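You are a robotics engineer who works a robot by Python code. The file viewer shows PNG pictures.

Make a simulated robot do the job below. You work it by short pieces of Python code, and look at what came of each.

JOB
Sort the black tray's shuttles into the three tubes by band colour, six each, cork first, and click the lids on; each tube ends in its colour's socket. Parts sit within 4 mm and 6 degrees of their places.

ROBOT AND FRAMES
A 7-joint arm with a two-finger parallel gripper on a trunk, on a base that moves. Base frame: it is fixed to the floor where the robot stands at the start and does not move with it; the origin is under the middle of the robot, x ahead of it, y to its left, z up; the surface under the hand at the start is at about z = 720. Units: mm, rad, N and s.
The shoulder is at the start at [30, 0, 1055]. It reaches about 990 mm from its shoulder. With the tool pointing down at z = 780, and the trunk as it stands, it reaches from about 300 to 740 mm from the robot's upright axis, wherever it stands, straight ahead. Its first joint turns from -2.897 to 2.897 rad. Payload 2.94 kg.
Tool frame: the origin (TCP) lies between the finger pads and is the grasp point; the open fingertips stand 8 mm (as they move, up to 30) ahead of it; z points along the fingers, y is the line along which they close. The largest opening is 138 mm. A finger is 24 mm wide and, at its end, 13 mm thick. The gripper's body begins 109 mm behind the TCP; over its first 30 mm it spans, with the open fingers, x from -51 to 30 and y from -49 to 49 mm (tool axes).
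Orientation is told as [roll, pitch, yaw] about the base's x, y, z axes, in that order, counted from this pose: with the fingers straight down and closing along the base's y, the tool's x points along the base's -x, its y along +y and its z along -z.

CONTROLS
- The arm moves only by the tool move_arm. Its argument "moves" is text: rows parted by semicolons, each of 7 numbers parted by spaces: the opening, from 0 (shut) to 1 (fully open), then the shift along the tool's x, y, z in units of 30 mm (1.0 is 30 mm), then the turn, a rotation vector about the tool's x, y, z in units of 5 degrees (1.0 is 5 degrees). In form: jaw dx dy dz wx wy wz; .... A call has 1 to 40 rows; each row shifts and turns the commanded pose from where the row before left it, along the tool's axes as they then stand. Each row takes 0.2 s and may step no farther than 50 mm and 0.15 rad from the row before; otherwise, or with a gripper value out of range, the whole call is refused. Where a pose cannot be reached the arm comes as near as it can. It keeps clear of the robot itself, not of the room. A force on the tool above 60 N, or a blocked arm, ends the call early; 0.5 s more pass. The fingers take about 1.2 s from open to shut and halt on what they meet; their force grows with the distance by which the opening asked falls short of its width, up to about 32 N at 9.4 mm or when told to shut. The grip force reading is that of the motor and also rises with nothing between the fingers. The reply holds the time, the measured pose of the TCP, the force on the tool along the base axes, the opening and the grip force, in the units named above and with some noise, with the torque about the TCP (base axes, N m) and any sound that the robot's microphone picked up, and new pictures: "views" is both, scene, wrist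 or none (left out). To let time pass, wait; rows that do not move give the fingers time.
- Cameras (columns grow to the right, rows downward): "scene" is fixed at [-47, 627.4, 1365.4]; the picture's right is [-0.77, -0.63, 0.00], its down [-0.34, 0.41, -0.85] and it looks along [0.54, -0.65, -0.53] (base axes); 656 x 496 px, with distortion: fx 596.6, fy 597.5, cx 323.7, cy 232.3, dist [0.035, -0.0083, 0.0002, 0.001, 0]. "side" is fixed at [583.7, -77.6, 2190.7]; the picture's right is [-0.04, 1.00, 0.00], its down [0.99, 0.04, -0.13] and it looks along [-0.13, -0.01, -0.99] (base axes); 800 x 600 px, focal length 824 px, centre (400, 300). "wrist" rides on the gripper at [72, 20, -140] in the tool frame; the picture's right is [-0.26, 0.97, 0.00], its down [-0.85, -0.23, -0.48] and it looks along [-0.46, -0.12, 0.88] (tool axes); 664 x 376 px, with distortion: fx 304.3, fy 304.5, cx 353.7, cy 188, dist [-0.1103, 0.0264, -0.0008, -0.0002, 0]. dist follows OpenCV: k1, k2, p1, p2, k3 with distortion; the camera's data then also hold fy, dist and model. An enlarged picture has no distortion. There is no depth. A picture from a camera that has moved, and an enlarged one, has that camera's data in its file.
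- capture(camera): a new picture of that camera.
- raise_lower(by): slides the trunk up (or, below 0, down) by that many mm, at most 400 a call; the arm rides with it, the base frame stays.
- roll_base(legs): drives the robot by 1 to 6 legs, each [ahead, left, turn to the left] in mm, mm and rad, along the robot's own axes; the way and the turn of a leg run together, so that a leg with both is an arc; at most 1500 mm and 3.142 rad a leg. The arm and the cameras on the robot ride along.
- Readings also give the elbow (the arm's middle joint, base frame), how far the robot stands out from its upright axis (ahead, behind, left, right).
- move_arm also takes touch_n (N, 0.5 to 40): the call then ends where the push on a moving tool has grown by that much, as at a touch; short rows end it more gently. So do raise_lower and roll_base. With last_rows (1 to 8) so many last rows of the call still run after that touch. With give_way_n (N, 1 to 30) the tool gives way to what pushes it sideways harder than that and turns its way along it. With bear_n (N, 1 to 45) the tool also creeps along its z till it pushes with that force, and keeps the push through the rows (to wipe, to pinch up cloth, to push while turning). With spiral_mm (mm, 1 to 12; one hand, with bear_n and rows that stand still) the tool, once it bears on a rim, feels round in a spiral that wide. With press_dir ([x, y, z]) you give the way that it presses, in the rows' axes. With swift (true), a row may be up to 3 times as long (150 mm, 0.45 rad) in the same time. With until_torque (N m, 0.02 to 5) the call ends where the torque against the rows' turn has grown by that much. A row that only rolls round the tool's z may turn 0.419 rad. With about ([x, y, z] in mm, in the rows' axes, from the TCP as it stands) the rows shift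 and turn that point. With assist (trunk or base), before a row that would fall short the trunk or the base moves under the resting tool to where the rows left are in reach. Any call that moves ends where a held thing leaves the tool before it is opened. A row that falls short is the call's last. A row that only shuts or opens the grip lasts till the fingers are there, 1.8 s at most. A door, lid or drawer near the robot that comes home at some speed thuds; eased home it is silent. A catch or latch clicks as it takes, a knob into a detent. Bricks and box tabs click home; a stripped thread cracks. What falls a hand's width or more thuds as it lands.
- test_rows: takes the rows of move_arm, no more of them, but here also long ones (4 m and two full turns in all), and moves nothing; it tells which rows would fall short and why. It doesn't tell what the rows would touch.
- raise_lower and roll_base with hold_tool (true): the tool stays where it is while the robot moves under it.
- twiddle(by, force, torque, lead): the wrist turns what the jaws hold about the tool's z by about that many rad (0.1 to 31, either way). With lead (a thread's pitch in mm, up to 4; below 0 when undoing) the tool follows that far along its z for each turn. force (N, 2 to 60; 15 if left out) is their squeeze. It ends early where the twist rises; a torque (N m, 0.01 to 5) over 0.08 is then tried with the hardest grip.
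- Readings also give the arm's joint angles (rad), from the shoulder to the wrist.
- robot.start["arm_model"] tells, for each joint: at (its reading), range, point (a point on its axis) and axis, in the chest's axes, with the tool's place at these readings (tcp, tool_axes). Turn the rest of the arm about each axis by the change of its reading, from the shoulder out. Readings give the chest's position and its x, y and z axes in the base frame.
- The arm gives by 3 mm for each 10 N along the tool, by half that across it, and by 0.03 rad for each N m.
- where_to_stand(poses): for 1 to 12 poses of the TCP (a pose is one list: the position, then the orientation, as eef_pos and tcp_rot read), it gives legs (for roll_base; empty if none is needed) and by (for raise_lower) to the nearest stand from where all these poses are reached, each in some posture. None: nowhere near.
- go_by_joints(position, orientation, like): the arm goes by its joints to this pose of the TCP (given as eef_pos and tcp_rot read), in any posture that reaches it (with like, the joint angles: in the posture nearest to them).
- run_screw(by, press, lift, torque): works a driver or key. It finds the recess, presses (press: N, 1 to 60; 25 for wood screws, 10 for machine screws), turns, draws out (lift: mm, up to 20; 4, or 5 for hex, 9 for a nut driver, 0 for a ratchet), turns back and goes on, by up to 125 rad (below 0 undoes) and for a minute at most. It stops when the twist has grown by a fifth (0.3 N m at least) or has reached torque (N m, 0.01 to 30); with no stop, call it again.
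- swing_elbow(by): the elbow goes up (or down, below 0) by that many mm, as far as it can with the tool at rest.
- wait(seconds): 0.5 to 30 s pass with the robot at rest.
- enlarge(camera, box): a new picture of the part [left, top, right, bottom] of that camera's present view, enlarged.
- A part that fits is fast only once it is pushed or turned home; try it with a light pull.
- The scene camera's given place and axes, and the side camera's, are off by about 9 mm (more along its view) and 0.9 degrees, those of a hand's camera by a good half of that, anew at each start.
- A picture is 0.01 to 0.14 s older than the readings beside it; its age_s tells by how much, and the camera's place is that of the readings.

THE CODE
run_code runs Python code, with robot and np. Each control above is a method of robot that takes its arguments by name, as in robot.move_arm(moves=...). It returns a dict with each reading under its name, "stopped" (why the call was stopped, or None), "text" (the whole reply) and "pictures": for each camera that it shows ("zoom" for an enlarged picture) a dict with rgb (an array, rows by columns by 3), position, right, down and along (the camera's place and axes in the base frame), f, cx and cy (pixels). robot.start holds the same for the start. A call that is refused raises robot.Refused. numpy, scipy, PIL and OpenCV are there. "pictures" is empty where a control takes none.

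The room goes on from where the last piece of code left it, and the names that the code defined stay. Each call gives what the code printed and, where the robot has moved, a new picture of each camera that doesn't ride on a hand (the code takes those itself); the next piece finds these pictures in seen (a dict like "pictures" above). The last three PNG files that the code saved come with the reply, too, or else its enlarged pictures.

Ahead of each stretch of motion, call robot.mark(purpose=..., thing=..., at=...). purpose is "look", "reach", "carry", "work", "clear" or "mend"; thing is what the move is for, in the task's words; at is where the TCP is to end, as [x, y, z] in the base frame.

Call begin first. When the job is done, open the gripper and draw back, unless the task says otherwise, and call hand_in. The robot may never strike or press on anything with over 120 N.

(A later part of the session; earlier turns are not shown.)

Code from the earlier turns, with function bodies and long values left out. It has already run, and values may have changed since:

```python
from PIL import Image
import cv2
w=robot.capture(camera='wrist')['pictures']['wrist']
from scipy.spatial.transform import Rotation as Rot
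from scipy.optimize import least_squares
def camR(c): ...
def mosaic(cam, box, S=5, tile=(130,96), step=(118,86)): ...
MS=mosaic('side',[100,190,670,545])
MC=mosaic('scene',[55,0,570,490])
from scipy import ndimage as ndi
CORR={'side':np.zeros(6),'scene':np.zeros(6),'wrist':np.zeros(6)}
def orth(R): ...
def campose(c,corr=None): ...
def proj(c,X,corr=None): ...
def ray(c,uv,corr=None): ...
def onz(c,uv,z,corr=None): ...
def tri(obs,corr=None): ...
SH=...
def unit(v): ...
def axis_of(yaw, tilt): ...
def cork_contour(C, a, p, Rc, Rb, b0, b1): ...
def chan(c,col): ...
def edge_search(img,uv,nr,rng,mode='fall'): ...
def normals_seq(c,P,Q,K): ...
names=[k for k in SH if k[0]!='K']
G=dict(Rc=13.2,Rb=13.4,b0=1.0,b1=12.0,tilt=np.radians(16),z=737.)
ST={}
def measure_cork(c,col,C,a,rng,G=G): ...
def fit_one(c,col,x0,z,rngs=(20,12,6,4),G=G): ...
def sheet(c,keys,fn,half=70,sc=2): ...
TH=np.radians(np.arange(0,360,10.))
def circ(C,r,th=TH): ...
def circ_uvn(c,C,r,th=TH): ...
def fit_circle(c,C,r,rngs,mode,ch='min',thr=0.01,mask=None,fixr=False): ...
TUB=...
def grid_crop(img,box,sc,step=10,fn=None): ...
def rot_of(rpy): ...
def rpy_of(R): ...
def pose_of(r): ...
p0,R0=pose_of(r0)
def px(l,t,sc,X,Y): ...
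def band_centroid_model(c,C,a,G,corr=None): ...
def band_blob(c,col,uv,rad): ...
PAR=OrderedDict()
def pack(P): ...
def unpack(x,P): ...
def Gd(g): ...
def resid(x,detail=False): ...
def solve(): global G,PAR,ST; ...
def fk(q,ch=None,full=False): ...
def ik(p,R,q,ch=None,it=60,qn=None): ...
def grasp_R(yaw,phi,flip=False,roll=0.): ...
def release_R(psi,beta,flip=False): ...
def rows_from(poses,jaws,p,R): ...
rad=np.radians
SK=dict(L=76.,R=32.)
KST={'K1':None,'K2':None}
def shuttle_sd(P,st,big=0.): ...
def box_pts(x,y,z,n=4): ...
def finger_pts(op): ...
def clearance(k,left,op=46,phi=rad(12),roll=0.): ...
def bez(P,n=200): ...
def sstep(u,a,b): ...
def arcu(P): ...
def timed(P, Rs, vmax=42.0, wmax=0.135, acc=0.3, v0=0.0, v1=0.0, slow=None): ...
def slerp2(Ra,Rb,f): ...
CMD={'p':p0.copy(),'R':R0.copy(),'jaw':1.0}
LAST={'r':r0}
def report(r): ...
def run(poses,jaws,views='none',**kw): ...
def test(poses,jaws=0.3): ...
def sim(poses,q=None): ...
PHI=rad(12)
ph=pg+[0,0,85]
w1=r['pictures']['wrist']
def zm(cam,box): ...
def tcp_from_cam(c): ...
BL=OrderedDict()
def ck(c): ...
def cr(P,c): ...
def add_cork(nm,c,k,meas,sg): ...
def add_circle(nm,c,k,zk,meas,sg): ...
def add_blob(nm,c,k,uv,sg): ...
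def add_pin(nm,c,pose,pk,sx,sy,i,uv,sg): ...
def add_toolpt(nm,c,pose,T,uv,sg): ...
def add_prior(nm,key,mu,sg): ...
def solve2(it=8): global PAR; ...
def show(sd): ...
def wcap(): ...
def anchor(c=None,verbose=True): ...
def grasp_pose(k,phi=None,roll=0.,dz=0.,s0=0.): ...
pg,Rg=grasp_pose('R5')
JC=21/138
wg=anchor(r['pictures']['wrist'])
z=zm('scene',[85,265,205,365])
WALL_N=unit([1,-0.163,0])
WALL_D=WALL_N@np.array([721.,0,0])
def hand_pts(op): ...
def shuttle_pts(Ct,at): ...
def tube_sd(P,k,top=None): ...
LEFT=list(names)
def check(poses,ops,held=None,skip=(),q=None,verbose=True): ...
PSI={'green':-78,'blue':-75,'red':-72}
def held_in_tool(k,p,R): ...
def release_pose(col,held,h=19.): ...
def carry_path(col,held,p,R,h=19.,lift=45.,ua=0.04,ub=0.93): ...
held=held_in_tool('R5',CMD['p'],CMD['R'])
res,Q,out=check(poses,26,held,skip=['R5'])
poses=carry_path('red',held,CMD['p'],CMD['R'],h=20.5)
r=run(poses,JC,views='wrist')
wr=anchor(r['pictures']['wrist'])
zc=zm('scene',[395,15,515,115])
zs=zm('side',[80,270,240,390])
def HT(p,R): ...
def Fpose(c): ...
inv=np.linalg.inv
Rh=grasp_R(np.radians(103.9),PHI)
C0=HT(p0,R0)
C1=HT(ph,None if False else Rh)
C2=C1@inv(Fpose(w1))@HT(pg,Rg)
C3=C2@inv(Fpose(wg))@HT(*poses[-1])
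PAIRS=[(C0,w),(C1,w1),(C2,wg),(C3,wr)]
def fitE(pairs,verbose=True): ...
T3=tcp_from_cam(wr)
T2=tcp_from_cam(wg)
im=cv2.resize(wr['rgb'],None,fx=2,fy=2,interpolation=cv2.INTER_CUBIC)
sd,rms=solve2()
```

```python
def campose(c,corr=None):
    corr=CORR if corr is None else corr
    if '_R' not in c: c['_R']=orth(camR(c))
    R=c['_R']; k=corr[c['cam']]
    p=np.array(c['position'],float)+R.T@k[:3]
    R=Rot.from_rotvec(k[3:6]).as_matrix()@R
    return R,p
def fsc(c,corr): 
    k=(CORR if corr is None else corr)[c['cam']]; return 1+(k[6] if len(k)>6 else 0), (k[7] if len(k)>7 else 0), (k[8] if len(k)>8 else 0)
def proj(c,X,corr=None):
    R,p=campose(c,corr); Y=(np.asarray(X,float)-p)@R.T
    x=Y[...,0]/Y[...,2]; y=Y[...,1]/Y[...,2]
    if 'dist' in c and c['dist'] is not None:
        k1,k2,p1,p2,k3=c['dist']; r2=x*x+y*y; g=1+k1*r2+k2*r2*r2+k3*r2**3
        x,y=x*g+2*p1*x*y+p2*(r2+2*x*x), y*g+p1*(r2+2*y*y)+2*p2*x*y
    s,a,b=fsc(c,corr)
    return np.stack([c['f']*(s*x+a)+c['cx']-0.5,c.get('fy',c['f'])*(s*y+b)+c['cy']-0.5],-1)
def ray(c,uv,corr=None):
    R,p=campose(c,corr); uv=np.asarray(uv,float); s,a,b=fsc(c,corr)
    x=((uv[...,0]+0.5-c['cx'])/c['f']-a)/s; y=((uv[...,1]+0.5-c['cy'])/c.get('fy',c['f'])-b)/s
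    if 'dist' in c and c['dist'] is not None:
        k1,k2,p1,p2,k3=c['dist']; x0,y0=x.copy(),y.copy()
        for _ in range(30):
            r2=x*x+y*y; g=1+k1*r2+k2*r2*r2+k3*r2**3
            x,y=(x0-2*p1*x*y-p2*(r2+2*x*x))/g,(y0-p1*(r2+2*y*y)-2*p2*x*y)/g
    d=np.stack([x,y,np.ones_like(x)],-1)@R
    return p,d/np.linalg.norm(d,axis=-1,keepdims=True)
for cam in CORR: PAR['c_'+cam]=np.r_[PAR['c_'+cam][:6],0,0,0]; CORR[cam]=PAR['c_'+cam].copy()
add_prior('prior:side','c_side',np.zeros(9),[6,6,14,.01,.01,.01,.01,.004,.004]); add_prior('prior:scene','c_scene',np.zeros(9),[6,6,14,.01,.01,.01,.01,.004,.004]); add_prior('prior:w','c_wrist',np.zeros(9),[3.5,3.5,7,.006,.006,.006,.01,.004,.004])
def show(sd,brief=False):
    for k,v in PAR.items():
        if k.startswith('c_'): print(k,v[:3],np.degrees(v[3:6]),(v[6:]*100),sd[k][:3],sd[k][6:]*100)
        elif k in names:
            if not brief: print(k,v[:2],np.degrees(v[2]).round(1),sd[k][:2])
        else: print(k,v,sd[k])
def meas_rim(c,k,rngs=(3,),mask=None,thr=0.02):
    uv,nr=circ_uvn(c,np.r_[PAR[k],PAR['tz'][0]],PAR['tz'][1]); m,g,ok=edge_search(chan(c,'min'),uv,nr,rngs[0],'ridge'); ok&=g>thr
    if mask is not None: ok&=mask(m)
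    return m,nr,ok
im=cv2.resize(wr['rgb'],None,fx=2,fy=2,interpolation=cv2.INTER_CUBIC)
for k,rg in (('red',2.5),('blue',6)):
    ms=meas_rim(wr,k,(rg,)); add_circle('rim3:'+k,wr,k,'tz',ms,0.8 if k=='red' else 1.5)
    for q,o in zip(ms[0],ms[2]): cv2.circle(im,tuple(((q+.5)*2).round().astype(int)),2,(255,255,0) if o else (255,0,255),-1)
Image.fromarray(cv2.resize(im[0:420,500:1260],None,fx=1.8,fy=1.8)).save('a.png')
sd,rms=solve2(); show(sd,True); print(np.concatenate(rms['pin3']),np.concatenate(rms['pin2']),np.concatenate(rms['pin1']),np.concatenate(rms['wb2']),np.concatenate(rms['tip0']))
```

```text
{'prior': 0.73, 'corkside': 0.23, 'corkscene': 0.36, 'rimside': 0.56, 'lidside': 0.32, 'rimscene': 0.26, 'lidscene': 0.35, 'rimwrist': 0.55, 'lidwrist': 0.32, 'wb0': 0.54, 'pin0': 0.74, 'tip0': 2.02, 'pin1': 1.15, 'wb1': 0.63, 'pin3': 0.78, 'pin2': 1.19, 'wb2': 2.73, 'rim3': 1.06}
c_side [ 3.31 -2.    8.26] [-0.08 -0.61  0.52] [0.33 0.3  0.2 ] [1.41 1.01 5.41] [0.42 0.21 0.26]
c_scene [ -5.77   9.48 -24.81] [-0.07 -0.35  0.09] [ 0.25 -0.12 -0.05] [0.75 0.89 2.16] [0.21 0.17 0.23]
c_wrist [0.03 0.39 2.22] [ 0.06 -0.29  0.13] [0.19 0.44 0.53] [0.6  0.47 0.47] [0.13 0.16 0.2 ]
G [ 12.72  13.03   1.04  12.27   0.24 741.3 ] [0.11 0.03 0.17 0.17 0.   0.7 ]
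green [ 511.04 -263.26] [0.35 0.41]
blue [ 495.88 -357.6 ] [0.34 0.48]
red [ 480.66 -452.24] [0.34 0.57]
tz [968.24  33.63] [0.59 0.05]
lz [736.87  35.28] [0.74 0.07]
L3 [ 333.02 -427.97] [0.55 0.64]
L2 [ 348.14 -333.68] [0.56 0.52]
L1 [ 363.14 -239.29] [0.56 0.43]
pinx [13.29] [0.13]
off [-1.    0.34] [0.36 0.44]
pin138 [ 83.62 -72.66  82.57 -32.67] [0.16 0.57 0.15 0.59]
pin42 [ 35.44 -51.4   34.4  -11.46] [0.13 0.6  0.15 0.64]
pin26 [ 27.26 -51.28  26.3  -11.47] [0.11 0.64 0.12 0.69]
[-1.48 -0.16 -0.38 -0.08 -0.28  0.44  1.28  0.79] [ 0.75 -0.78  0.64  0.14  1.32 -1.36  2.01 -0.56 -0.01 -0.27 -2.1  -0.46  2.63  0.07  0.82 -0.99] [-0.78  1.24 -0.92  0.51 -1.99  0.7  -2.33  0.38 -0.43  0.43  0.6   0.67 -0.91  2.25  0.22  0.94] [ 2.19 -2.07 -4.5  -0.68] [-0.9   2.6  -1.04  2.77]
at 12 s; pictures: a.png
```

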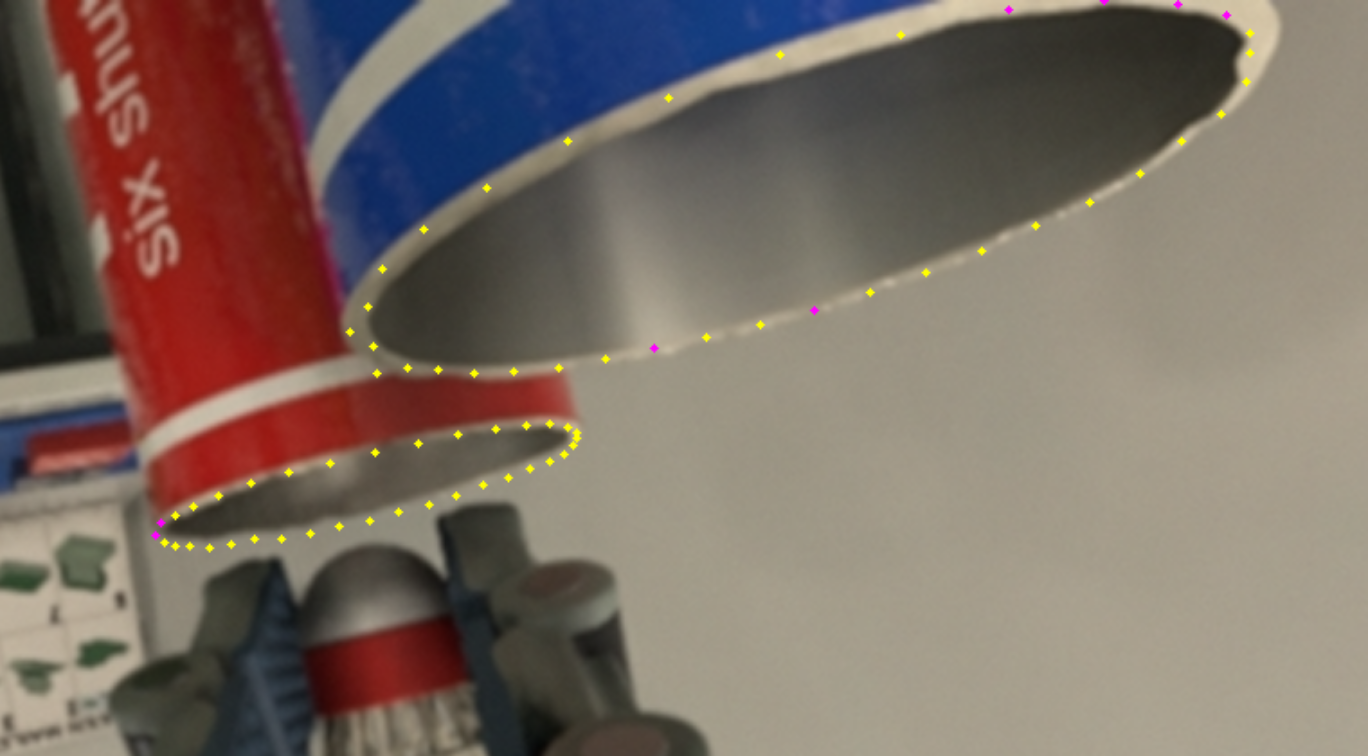

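```python
for k in list(BL):
    if k.startswith(('wb1','wb2','tip0')): BL.pop(k)
for c,tag,ks in ((w1,'wc1',['R5','B4','G6','R4','G5']),(wg,'wc2',['B4','G6'])):
    for k in ks:
        ms=measure_cork(c,SH[k][0],np.r_[ST[k][:2],G['z']],axis_of(ST[k][2],G['tilt']),4); add_cork(tag+':'+k,c,k,ms,0.9)
m,nr,ok=meas_rim(wr,'red',(2.5,)); ctr=m.mean(0); tilt_n=unit([0.24,1]); ok&=((m-ctr)@tilt_n<0)
add_circle('rim3:red',wr,'red','tz',(m,nr,ok),0.8)
for cam,s in (('side',[6,6,14,.01,.01,.01]),('scene',[6,6,14,.01,.01,.01]),('wrist',[3.5,3.5,7,.006,.006,.006])): add_prior('prior:'+(cam if cam!='wrist' else 'w'),'c_'+cam,np.zeros(9),s+[.002,.001,.001])
sd,rms=solve2(); show(sd); print(np.concatenate(rms['pin3']),np.concatenate(rms['pin2']),np.concatenate(rms['pin1']))
E=fitE(PAIRS)
```

```text
{'prior': 0.74, 'corkside': 0.25, 'corkscene': 0.37, 'rimside': 0.55, 'lidside': 0.31, 'rimscene': 0.3, 'lidscene': 0.34, 'rimwrist': 0.63, 'lidwrist': 0.3, 'wb0': 0.75, 'pin0': 0.54, 'pin1': 1.44, 'pin3': 0.88, 'pin2': 1.12, 'rim3': 0.97, 'wc1': 0.44, 'wc2': 0.63}
c_side [ 4.82 -2.7   9.29] [-0.11 -0.34  0.52] [ 0.18 -0.04  0.05] [1.09 0.82 2.42] [0.18 0.09 0.09]
c_scene [ -5.62  10.45 -21.7 ] [-0.1  -0.39  0.08] [-0.06 -0.   -0.08] [0.59 0.72 1.43] [0.13 0.08 0.09]
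c_wrist [ 0.28 -0.48  2.58] [-0.05 -0.13  0.13] [0.2  0.15 0.06] [0.42 0.36 0.33] [0.09 0.08 0.09]
G [ 12.75  13.03   1.01  12.19   0.24 740.27] [0.11 0.03 0.16 0.16 0.   0.49]
B1 [328.16 -80.46] 127.4 [0.43 0.25]
R1 [349.32  17.15] 122.0 [0.44 0.23]
B2 [389.61 157.49] -98.5 [0.45 0.24]
R2 [383.33 276.49] -141.1 [0.49 0.27]
G1 [417.76 -98.88] 128.1 [0.39 0.24]
B3 [439.21   5.54] 115.2 [0.39 0.22]
R3 [474.4  112.07] 92.2 [0.38 0.22]
B4 [498.09 320.64] 97.8 [0.42 0.3 ]
G2 [ 508.32 -114.64] 133.8 [0.35 0.23]
B5 [540.39   1.62] 99.2 [0.34 0.21]
G3 [534.12  82.97] 146.8 [0.36 0.19]
R4 [564.52 198.13] 119.4 [0.35 0.23]
R5 [592.94 305.44] 104.0 [0.35 0.3 ]
G4 [ 615.61 -117.37] 105.5 [0.31 0.23]
B6 [618.5  -18.13] 121.9 [0.32 0.2 ]
R6 [643.46  80.17] 109.3 [0.31 0.21]
G5 [656.55 182.14] 112.2 [0.3  0.23]
G6 [694.41 286.89] 87.7 [0.27 0.29]
green [ 511.55 -263.52] [0.25 0.28]
blue [ 496.41 -358.15] [0.25 0.34]
red [ 481.17 -453.14] [0.25 0.4 ]
tz [967.52  33.72] [0.43 0.04]
lz [735.57  35.39] [0.56 0.06]
L3 [ 333.37 -429.14] [0.38 0.42]
L2 [ 348.56 -334.5 ] [0.39 0.35]
L1 [ 363.6  -239.78] [0.39 0.31]
pinx [13.38] [0.12]
off [-1.06  0.56] [0.27 0.31]
pin138 [ 83.78 -71.91  82.7  -31.96] [0.13 0.41 0.13 0.42]
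pin42 [ 35.52 -50.63  34.42 -10.77] [0.13 0.46 0.15 0.49]
pin26 [ 27.31 -50.59  26.33 -10.78] [0.11 0.47 0.12 0.5 ]
[-1.85 -0.21 -0.17 -0.19 -0.84  0.38  1.26  0.45] [ 0.19 -0.73  0.26  0.33  1.09 -1.21  1.78 -0.32 -0.15  0.32 -2.26 -0.26  2.52  0.51  0.76 -0.85] [-1.69  1.43 -1.58  0.56 -2.37  1.02 -2.81  0.47 -0.64  0.98  0.35  0.94 -0.95  2.5   0.2   1.09]
E [-1.57 -0.8  -0.75] [-0.1   0.07 -0.  ]
[[-0.36  1.29 -0.55  0.06 -0.03 -0.02]
 [ 0.07  0.26 -0.68  0.02 -0.03 -0.12]
 [ 0.25 -0.28  0.69  0.1  -0.06  0.3 ]
 [ 0.04 -1.28  0.54  0.1   0.24  0.02]]
at 12 s; pictures: none, as the robot has not moved
```

```python
TIP=PAR['pin26'][3]+37.5; ZC=TIP-8.2; FLOOR=G['z']-12.9
_fp=finger_pts
def finger_pts(op):
    h=op/2; L=[]
    for sg in (1,-1):
        L.append(box_pts((-12,12),(sg*h,sg*(h+13)),(-6,30)))
        L.append(box_pts((-13.5,13.5),(sg*(h+2),sg*(h+23)),(-17,2)))
        L.append(box_pts((-12,12),(sg*h,sg*(h+20)),(-60,-17)))
    return np.vstack(L)+[0,0,TIP-30]
RAW={'T':C3.copy()}
def sync():
    A=E@RAW['T']; CMD['p'],CMD['R']=A[:3,3].copy(),orth(A[:3,:3])
def go(poses,jaws,**kw):
    global E
    A=HT(CMD['p'],CMD['R'])
    r=run(poses,jaws,views='wrist',**kw)
    RAW['T']=RAW['T']@inv(A)@HT(*poses[-1])
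    c=r['pictures']['wrist']; c['cam']='wrist'; F=Fpose(c); LAST['c']=c; LAST['F']=F
    print('  F-pose',F[:3,3],'off',F[:3,3]-poses[-1][0],'deg',np.degrees(Rot.from_matrix(F[:3,:3]@poses[-1][1].T).as_rotvec()))
    if r['stopped'] is None and np.linalg.norm(F[:3,3]-poses[-1][0])<4 and not kw:
        PAIRS.append((RAW['T'].copy(),{k:v for k,v in c.items() if k!='rgb'})); E=fitE(PAIRS[-10:],False); sync()
    return r
sync(); print(CMD['p'])
F2=Fpose(wg); held=held_in_tool('R5',F2[:3,3],F2[:3,:3]); print(held)
pr,Rr=release_pose('red',held,h=18.5); print(pr)
JR=76/138
poses=[((CMD['p']+pr)/2,slerp2(CMD['R'],Rr,0.5).as_matrix()),(pr,Rr),(pr,Rr),(pr,Rr)]
robot.mark(purpose='carry',thing='red shuttle into the red tube',at=pr.round().tolist())
r=go(poses,[JC,JC,JC,JR])
LEFT.remove('R5')
def wshow(fn='a.png',c=None): Image.fromarray(cv2.resize((LAST['c'] if c is None else c)['rgb'],None,fx=1.6,fy=1.6,interpolation=cv2.INTER_CUBIC)).save(fn)
wshow(); zs2=zm('side',[80,270,240,390]); Image.fromarray(zs2['rgb']).save('b.png')
```

```text
[ 471.69 -432.67  996.45]
(array([-0.29, -0.  , 20.12]), array([0.9 , 0.  , 0.44]))
[ 475.53 -435.79  994.52]
t 13.0 stop None pos [ 476.6 -434.2  993.9] err [ 1.07  1.59 -0.62] rot err deg [ 0.04  0.01 -0.02] w 76.0 gf 0.1 F [0.5, 0.7, -0.8] q [-0.072, 0.524, -0.688, 2.054, -1.948, 0.464, 2.644] chest [0.6, 0.0, 1054.8] base [-5.7, -1.2, 0.001]
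   >> mean force: [0.37, 0.05, -0.12]
   >> joints allow a turn about the tool's z of: [0.349, -6.283]
  F-pose [ 474.63 -436.3   996.09] off [-0.9  -0.51  1.57] deg [0.16 0.05 0.21]
at 13 s; pictures: scene, side, a.png, b.png
```

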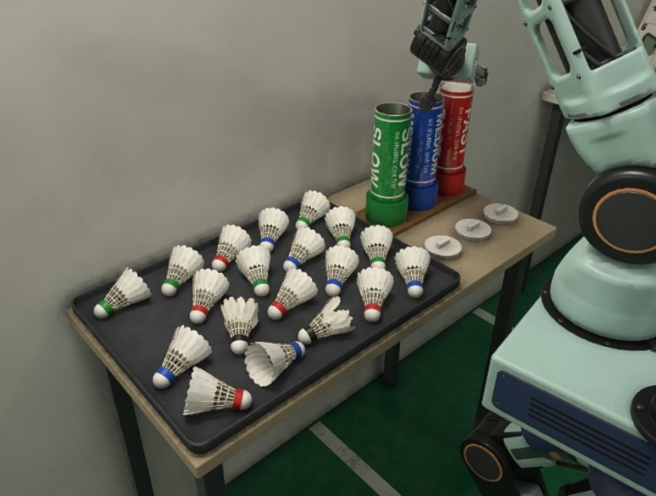

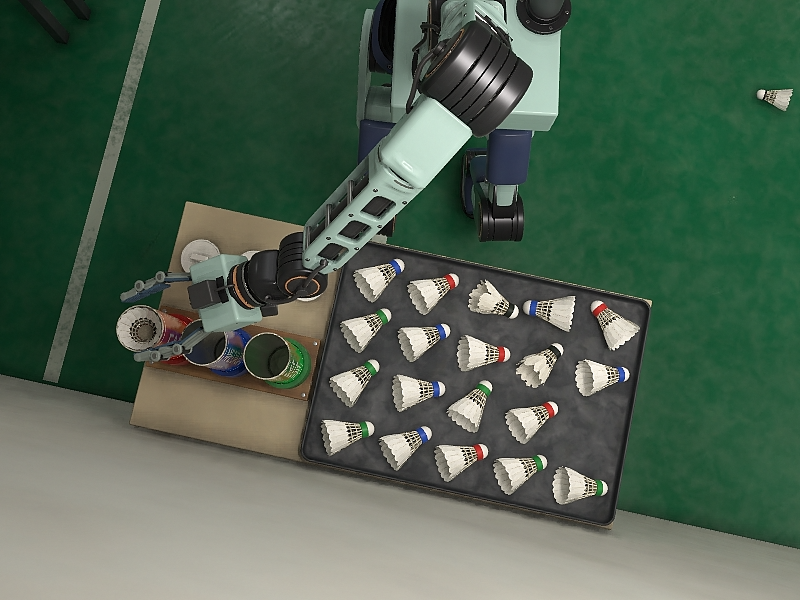

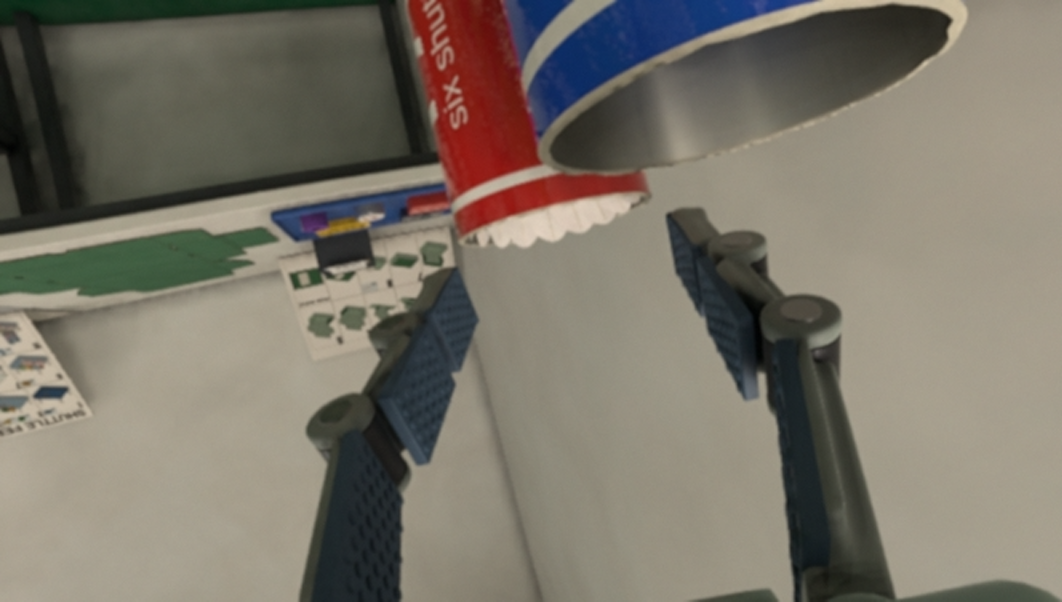

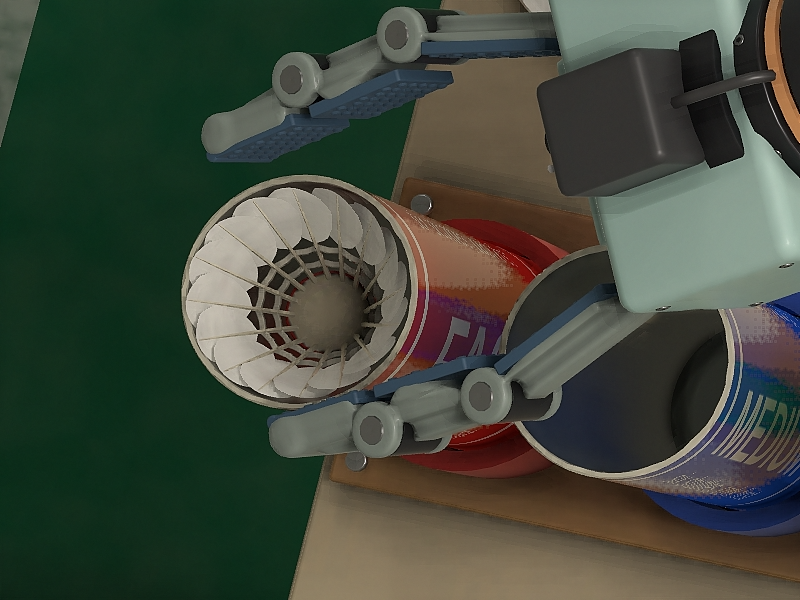

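```python
za=zm('side',[100,295,180,360])
r=robot.wait(seconds=1.5); print(r['text'])
zb=zm('side',[100,295,180,360]); zc=zm('scene',[425,60,490,115])
print(np.abs(za['rgb'].astype(int)-zb['rgb']).mean())
Image.fromarray(np.hstack([za['rgb'],zb['rgb']])).save('a.png'); Image.fromarray(zc['rgb']).save('b.png')
c=wcap(); Image.fromarray(cv2.resize(c['rgb'][80:200,260:430],None,fx=6,fy=6,interpolation=cv2.INTER_CUBIC)).save('c.png')
```

```text
time: 14.5
eef_pos: [476.6, -434.3, 993.9]
tcp_rot: [0.0, -1.12, -1.257]
wrist_force: [0.0, -0.6, 0.2]
mean force: [0.14, 0.08, 0.26]
ft_torque: [0.02, -0.01, -0.01]
gripper_width: 76.0
finger_force: 0.0
joint angles: [-0.07, 0.524, -0.688, 2.054, -1.948, 0.464, 2.644]
elbow: [233.0, -8.4, 1352.6]
trunk travel left (down, up): [-275.0, 179.0]
robot x, y, heading: [-5.7, -1.2, 0.001]
stands out: [533.0, 283.0, 283.0, 479.0]
chest position: [0.6, 0.0, 1054.8]
chest axes: [[1.0, 0.0, 0.0], [0.0, 1.0, 0.0], [0.0, 0.0, 1.0]]
3.05536875
at 15 s; pictures: scene, side, a.png, b.png, c.png
```

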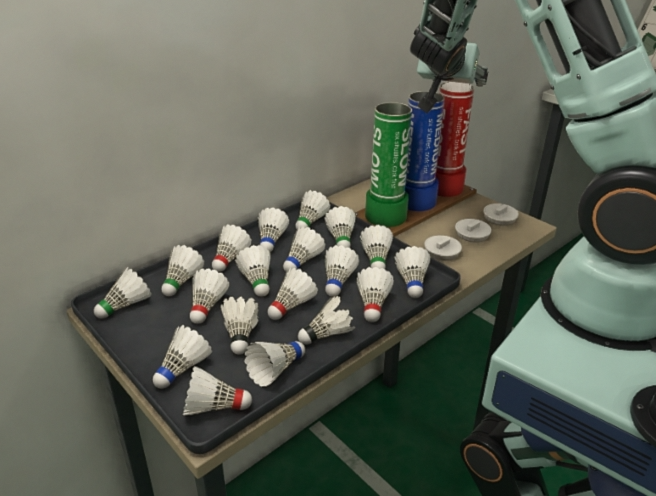

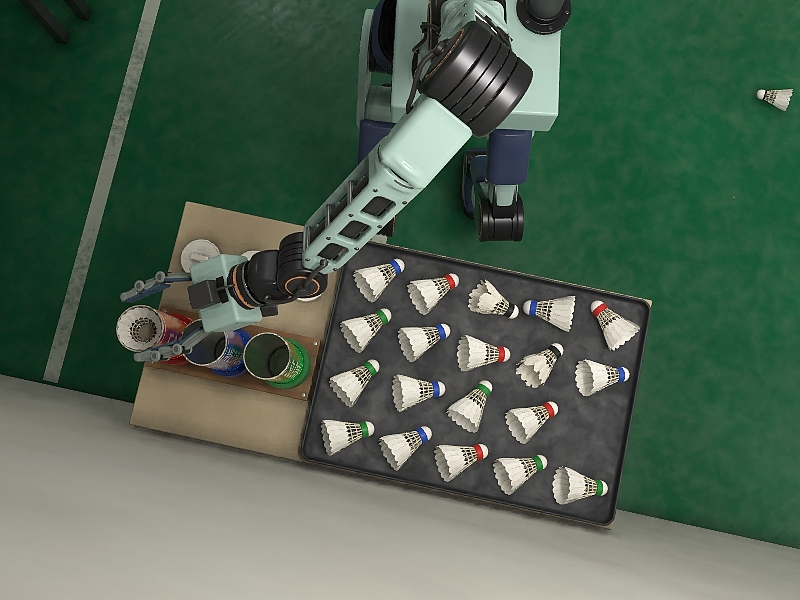

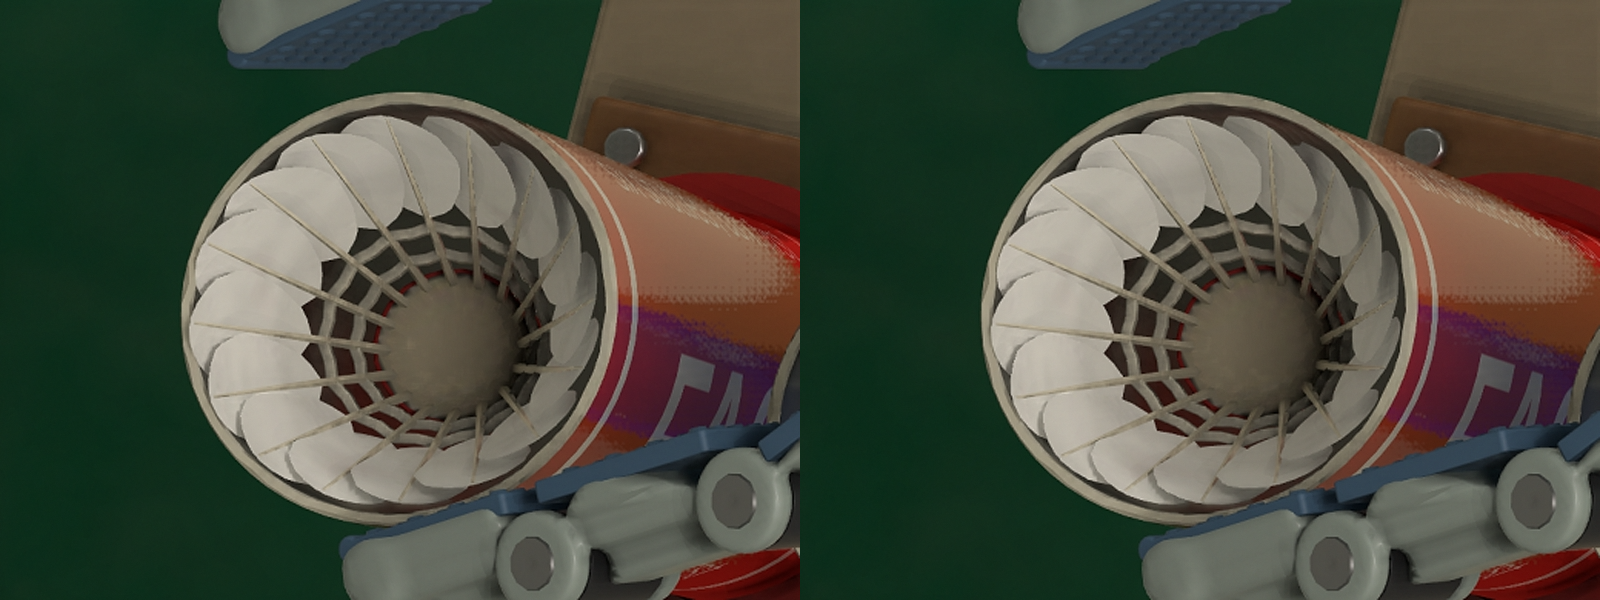

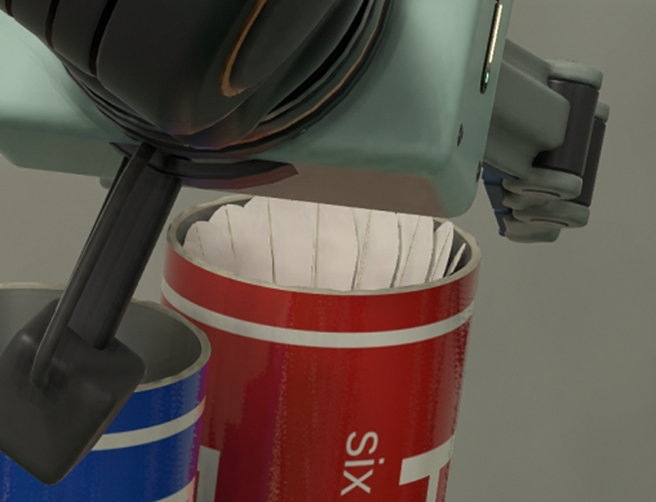

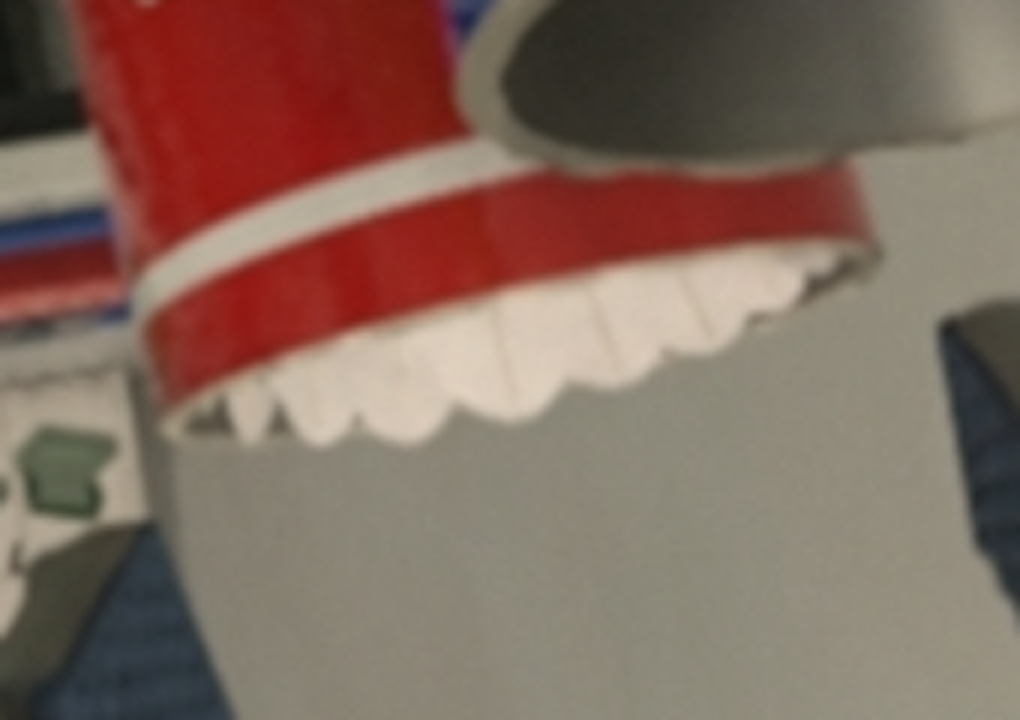

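```python
def fit_K(k,x0):
    x=np.array(x0,float)
    for rng in (14,8,4):
        Ms=[]
        for c in (MS,MC):
            p=campose(c)[1]; P,Q,K=cork_contour(np.r_[x[:2],G['z']],axis_of(x[2],G['tilt']),p,G['Rc'],G['Rb'],G['b0'],G['b1']); uv,nr=normals_seq(c,P,Q,K)
            m,g,ok=edge_search(chan(c,'min'),uv,nr,rng,'rise'); m2,g2,ok2=edge_search(chan(c,'min'),uv,nr,rng,'fall')
            m[K==3]=m2[K==3]; ok[K==3]=ok2[K==3]; ok&=(K==0)|(K==3); Ms.append((c,p,m,nr,ok))
        def f(x):
            return np.concatenate([((proj(c,cork_contour(np.r_[x[:2],G['z']],axis_of(x[2],G['tilt']),p,G['Rc'],G['Rb'],G['b0'],G['b1'])[0])-m)*nr).sum(1)[ok] for c,p,m,nr,ok in Ms])
        r=least_squares(f,x,loss='soft_l1'); x=r.x
    return x,np.sqrt(np.mean(r.fun**2))
for k in KST:
    X=onz(MS,np.array(SH[k][1])*2.,G['z']+13); yaw=KST[k][2]
    KST[k],e=fit_K(k,np.r_[X[:2]+axis_of(yaw,.24)[:2]*4,yaw]); print(k,KST[k][:2],np.degrees(KST[k][2]),e)
def cone_draw(im,c,st,L,R,col):
    C=np.r_[st[:2],G['z']]; a=axis_of(st[2],G['tilt']); t=unit(np.cross(a,[0,0,1])); n=np.cross(t,a)
    for q in proj(c,C-a*L+R*(np.outer(np.cos(TH),t)+np.outer(np.sin(TH),n))): cv2.circle(im,tuple(q.round().astype(int)),2,col,-1)
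ims=[]
for c in (MS,MC):
    im=c['rgb'].copy()
    for k in ('R3','B2','R4','R1','G3'): cone_draw(im,c,ST[k],72,31,(0,255,255))
    for k in KST: cone_draw(im,c,KST[k],72,31,(255,0,255))
    ims.append(im)
Image.fromarray(ims[0][400:1300,1500:2450]).resize((1425,1350)).save('a.png'); Image.fromarray(ims[1][1300:1950,650:1700]).save('b.png')
```

```text
K1 [397.85 124.35] 69.76518598497772 0.3868960209404021
K2 [462.65 204.67] 134.7158733297326 0.2990446620263938
at 15 s; pictures: a.png, b.png
```

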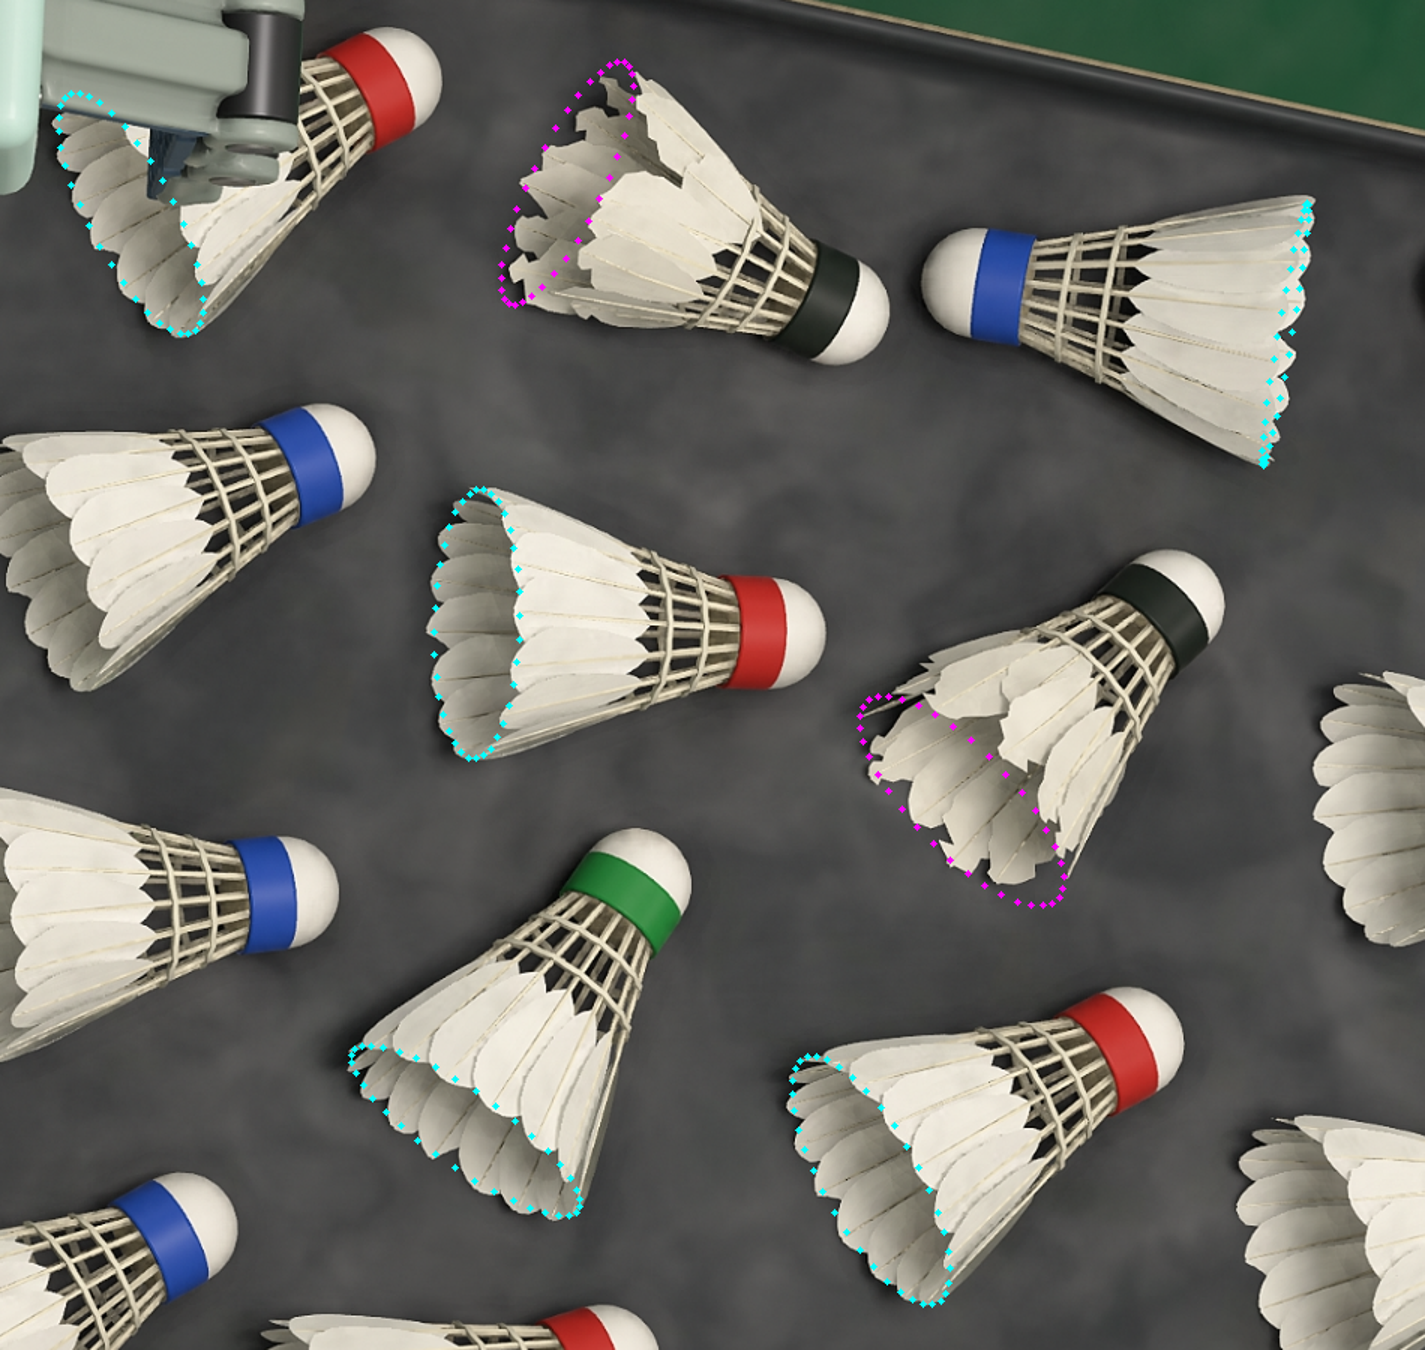

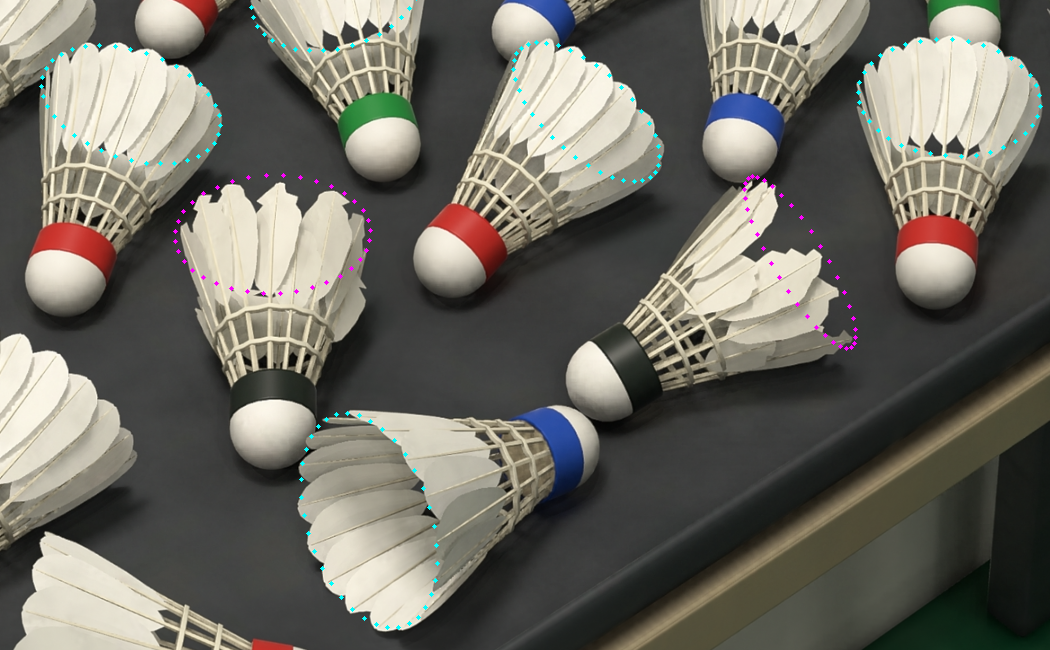

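```python
SK.update(L=72.,R=31.)
TRAY_C=np.array([onz(MS,np.array(uv)*2.,FLOOR+12)[:2] for uv in [(1368,285),(1275,832),(510,662)]])
ex=unit(TRAY_C[1]-TRAY_C[0]); ey=unit(TRAY_C[2]-TRAY_C[1]); print(TRAY_C,ex,ey)
def tray_sd(P):
    a=(P[:,:2]-TRAY_C[0])@ex; b=(P[:,:2]-TRAY_C[0])@ey; LA=(TRAY_C[1]-TRAY_C[0])@ex; LB=(TRAY_C[2]-TRAY_C[0])@ey
    d=np.minimum(np.minimum(a,LA-a),np.minimum(b,LB-b)); return np.hypot(np.maximum(np.abs(d)-3,0),np.maximum(P[:,2]-(FLOOR+18),0))
def clearance(k,left,op=40,phi=12,roll=0.,s0=0.):
    p,R=grasp_pose(k,rad(phi),rad(roll),s0=s0)
    F0=finger_pts(op)@R.T+p; F=np.vstack([F0+[0,0,dz] for dz in (0,15,30)])
    d={j:shuttle_sd(F,ST[j]).min() for j in left if j!=k and np.linalg.norm(ST[j][:2]-ST[k][:2])<160}
    d.update({j:shuttle_sd(F,KST[j]).min() for j in KST}); d['tray']=tray_sd(F).min()
    j=min(d,key=d.get); return j,round(float(d[j]),1)
left=list(LEFT)
for k in left: print(k,clearance(k,left),clearance(k,[]),clearance(k,[],op=36,phi=16,s0=1))
```

```text
[[ 371.79  363.99]
 [ 751.5   305.79]
 [ 665.2  -222.51]] [ 0.99 -0.15] [-0.16 -0.99]
B1 ('R1', -1.9) ('tray', 0.0) ('tray', 0.0)
R1 ('tray', 0.0) ('tray', 0.0) ('tray', 0.0)
B2 ('K1', 7.2) ('K1', 7.2) ('K1', 6.9)
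R2 ('tray', 0.0) ('tray', 0.0) ('tray', 0.0)
G1 ('B1', -8.0) ('tray', 37.5) ('tray', 37.3)
B3 ('R1', -3.5) ('K1', 40.0) ('K1', 40.6)
R3 ('K2', 6.6) ('K2', 6.6) ('K2', 7.0)
B4 ('tray', 0.0) ('tray', 0.0) ('tray', 0.0)
G2 ('G1', -5.4) ('tray', 35.3) ('tray', 35.3)
B5 ('G3', 3.3) ('K1', 103.8) ('K1', 106.9)
G3 ('R3', -1.4) ('K2', 40.1) ('K2', 41.4)
R4 ('K2', -2.7) ('K2', -2.7) ('K2', -1.5)
G4 ('G2', 0.7) ('tray', 23.8) ('tray', 24.2)
B6 ('R6', -3.2) ('tray', 37.3) ('tray', 37.1)
R6 ('G3', -2.5) ('tray', 26.2) ('tray', 26.4)
G5 ('R4', -1.8) ('tray', 28.7) ('tray', 28.9)
G6 ('tray', 3.8) ('tray', 3.8) ('tray', 4.6)
at 15 s; pictures: none, as the robot has not moved
```

```python
def rectify(c,z,x0,x1,y0,y1,s=4,gain=1.0):
    xs=np.arange(x0,x1,1/s); ys=np.arange(y0,y1,1/s); X,Y=np.meshgrid(xs,ys,indexing='ij')
    uv=proj(c,np.stack([X,Y,0*X+z],-1)).astype(np.float32)
    im=cv2.remap(c['rgb'],uv[...,0],uv[...,1],cv2.INTER_LINEAR)
    return (255*(im/255.)**(1/gain)).astype(np.uint8)
# profiles across the near rim and the +y rim
import matplotlib
def prof(c,A,n,z,t0=-30,t1=25,along=None,L=30):
    ts=np.arange(t0,t1,0.25); P=np.array([[np.r_[A+n*t+along*s,z] for s in np.linspace(-L,L,25)] for t in ts]); uv=proj(c,P)
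    return ts,ndi.map_coordinates(chan(c,'lum'),[uv[...,1],uv[...,0]],order=1).mean(1)
zc1=zm('scene',[135,385,245,480]); 
g=lambda im,k=1.8:(255*(im/255.)**(1/k)).astype(np.uint8)
Image.fromarray(cv2.resize(g(zc1['rgb']),None,fx=1.8,fy=1.8,interpolation=cv2.INTER_CUBIC)).save('a.png')
im=rectify(MS,FLOOR+14,290,560,200,400,4,1.8); 
for k in ('R2','B4'):
    p,R=grasp_pose(k); F=finger_pts(40)@R.T+p; F=F[F[:,2]<FLOOR+20]
    for q in F: cv2.circle(im,(int((q[1]-200)*4),int((q[0]-290)*4)),1,(255,255,0),-1)
im2=rectify(MS,FLOOR+14,270,540,-150,60,4,1.8)
for k in ('R1','B1'):
    p,R=grasp_pose(k); F=finger_pts(40)@R.T+p; F=F[F[:,2]<FLOOR+20]
    for q in F: cv2.circle(im2,(int((q[1]+150)*4),int((q[0]-270)*4)),1,(255,255,0),-1)
Image.fromarray(np.hstack([im2,im])).save('b.png')
```

```text
Traceback (most recent call last):
  File "code26", line 8, in <module>
    import matplotlib
ModuleNotFoundError: No module named 'matplotlib'
at 15 s; pictures: none, as the robot has not moved
```

```python
zc1=zm('scene',[135,385,245,480]); 
gam=lambda im,k=1.8:(255*(im/255.)**(1/k)).astype(np.uint8)
Image.fromarray(cv2.resize(gam(zc1['rgb']),None,fx=1.8,fy=1.8,interpolation=cv2.INTER_CUBIC)).save('a.png')
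im=rectify(MS,FLOOR+14,290,560,200,400,4,1.8); 
for k in ('R2','B4'):
    p,R=grasp_pose(k); F=finger_pts(40)@R.T+p; F=F[F[:,2]<FLOOR+20]
    for q in F: cv2.circle(im,(int((q[1]-200)*4),int((q[0]-290)*4)),1,(255,255,0),-1)
im2=rectify(MS,FLOOR+14,270,540,-150,60,4,1.8)
for k in ('R1','B1'):
    p,R=grasp_pose(k); F=finger_pts(40)@R.T+p; F=F[F[:,2]<FLOOR+20]
    for q in F: cv2.circle(im2,(int((q[1]+150)*4),int((q[0]-270)*4)),1,(255,255,0),-1)
Image.fromarray(np.hstack([im2,im])).save('b.png')
```

```text
at 15 s; pictures: a.png, b.png
```

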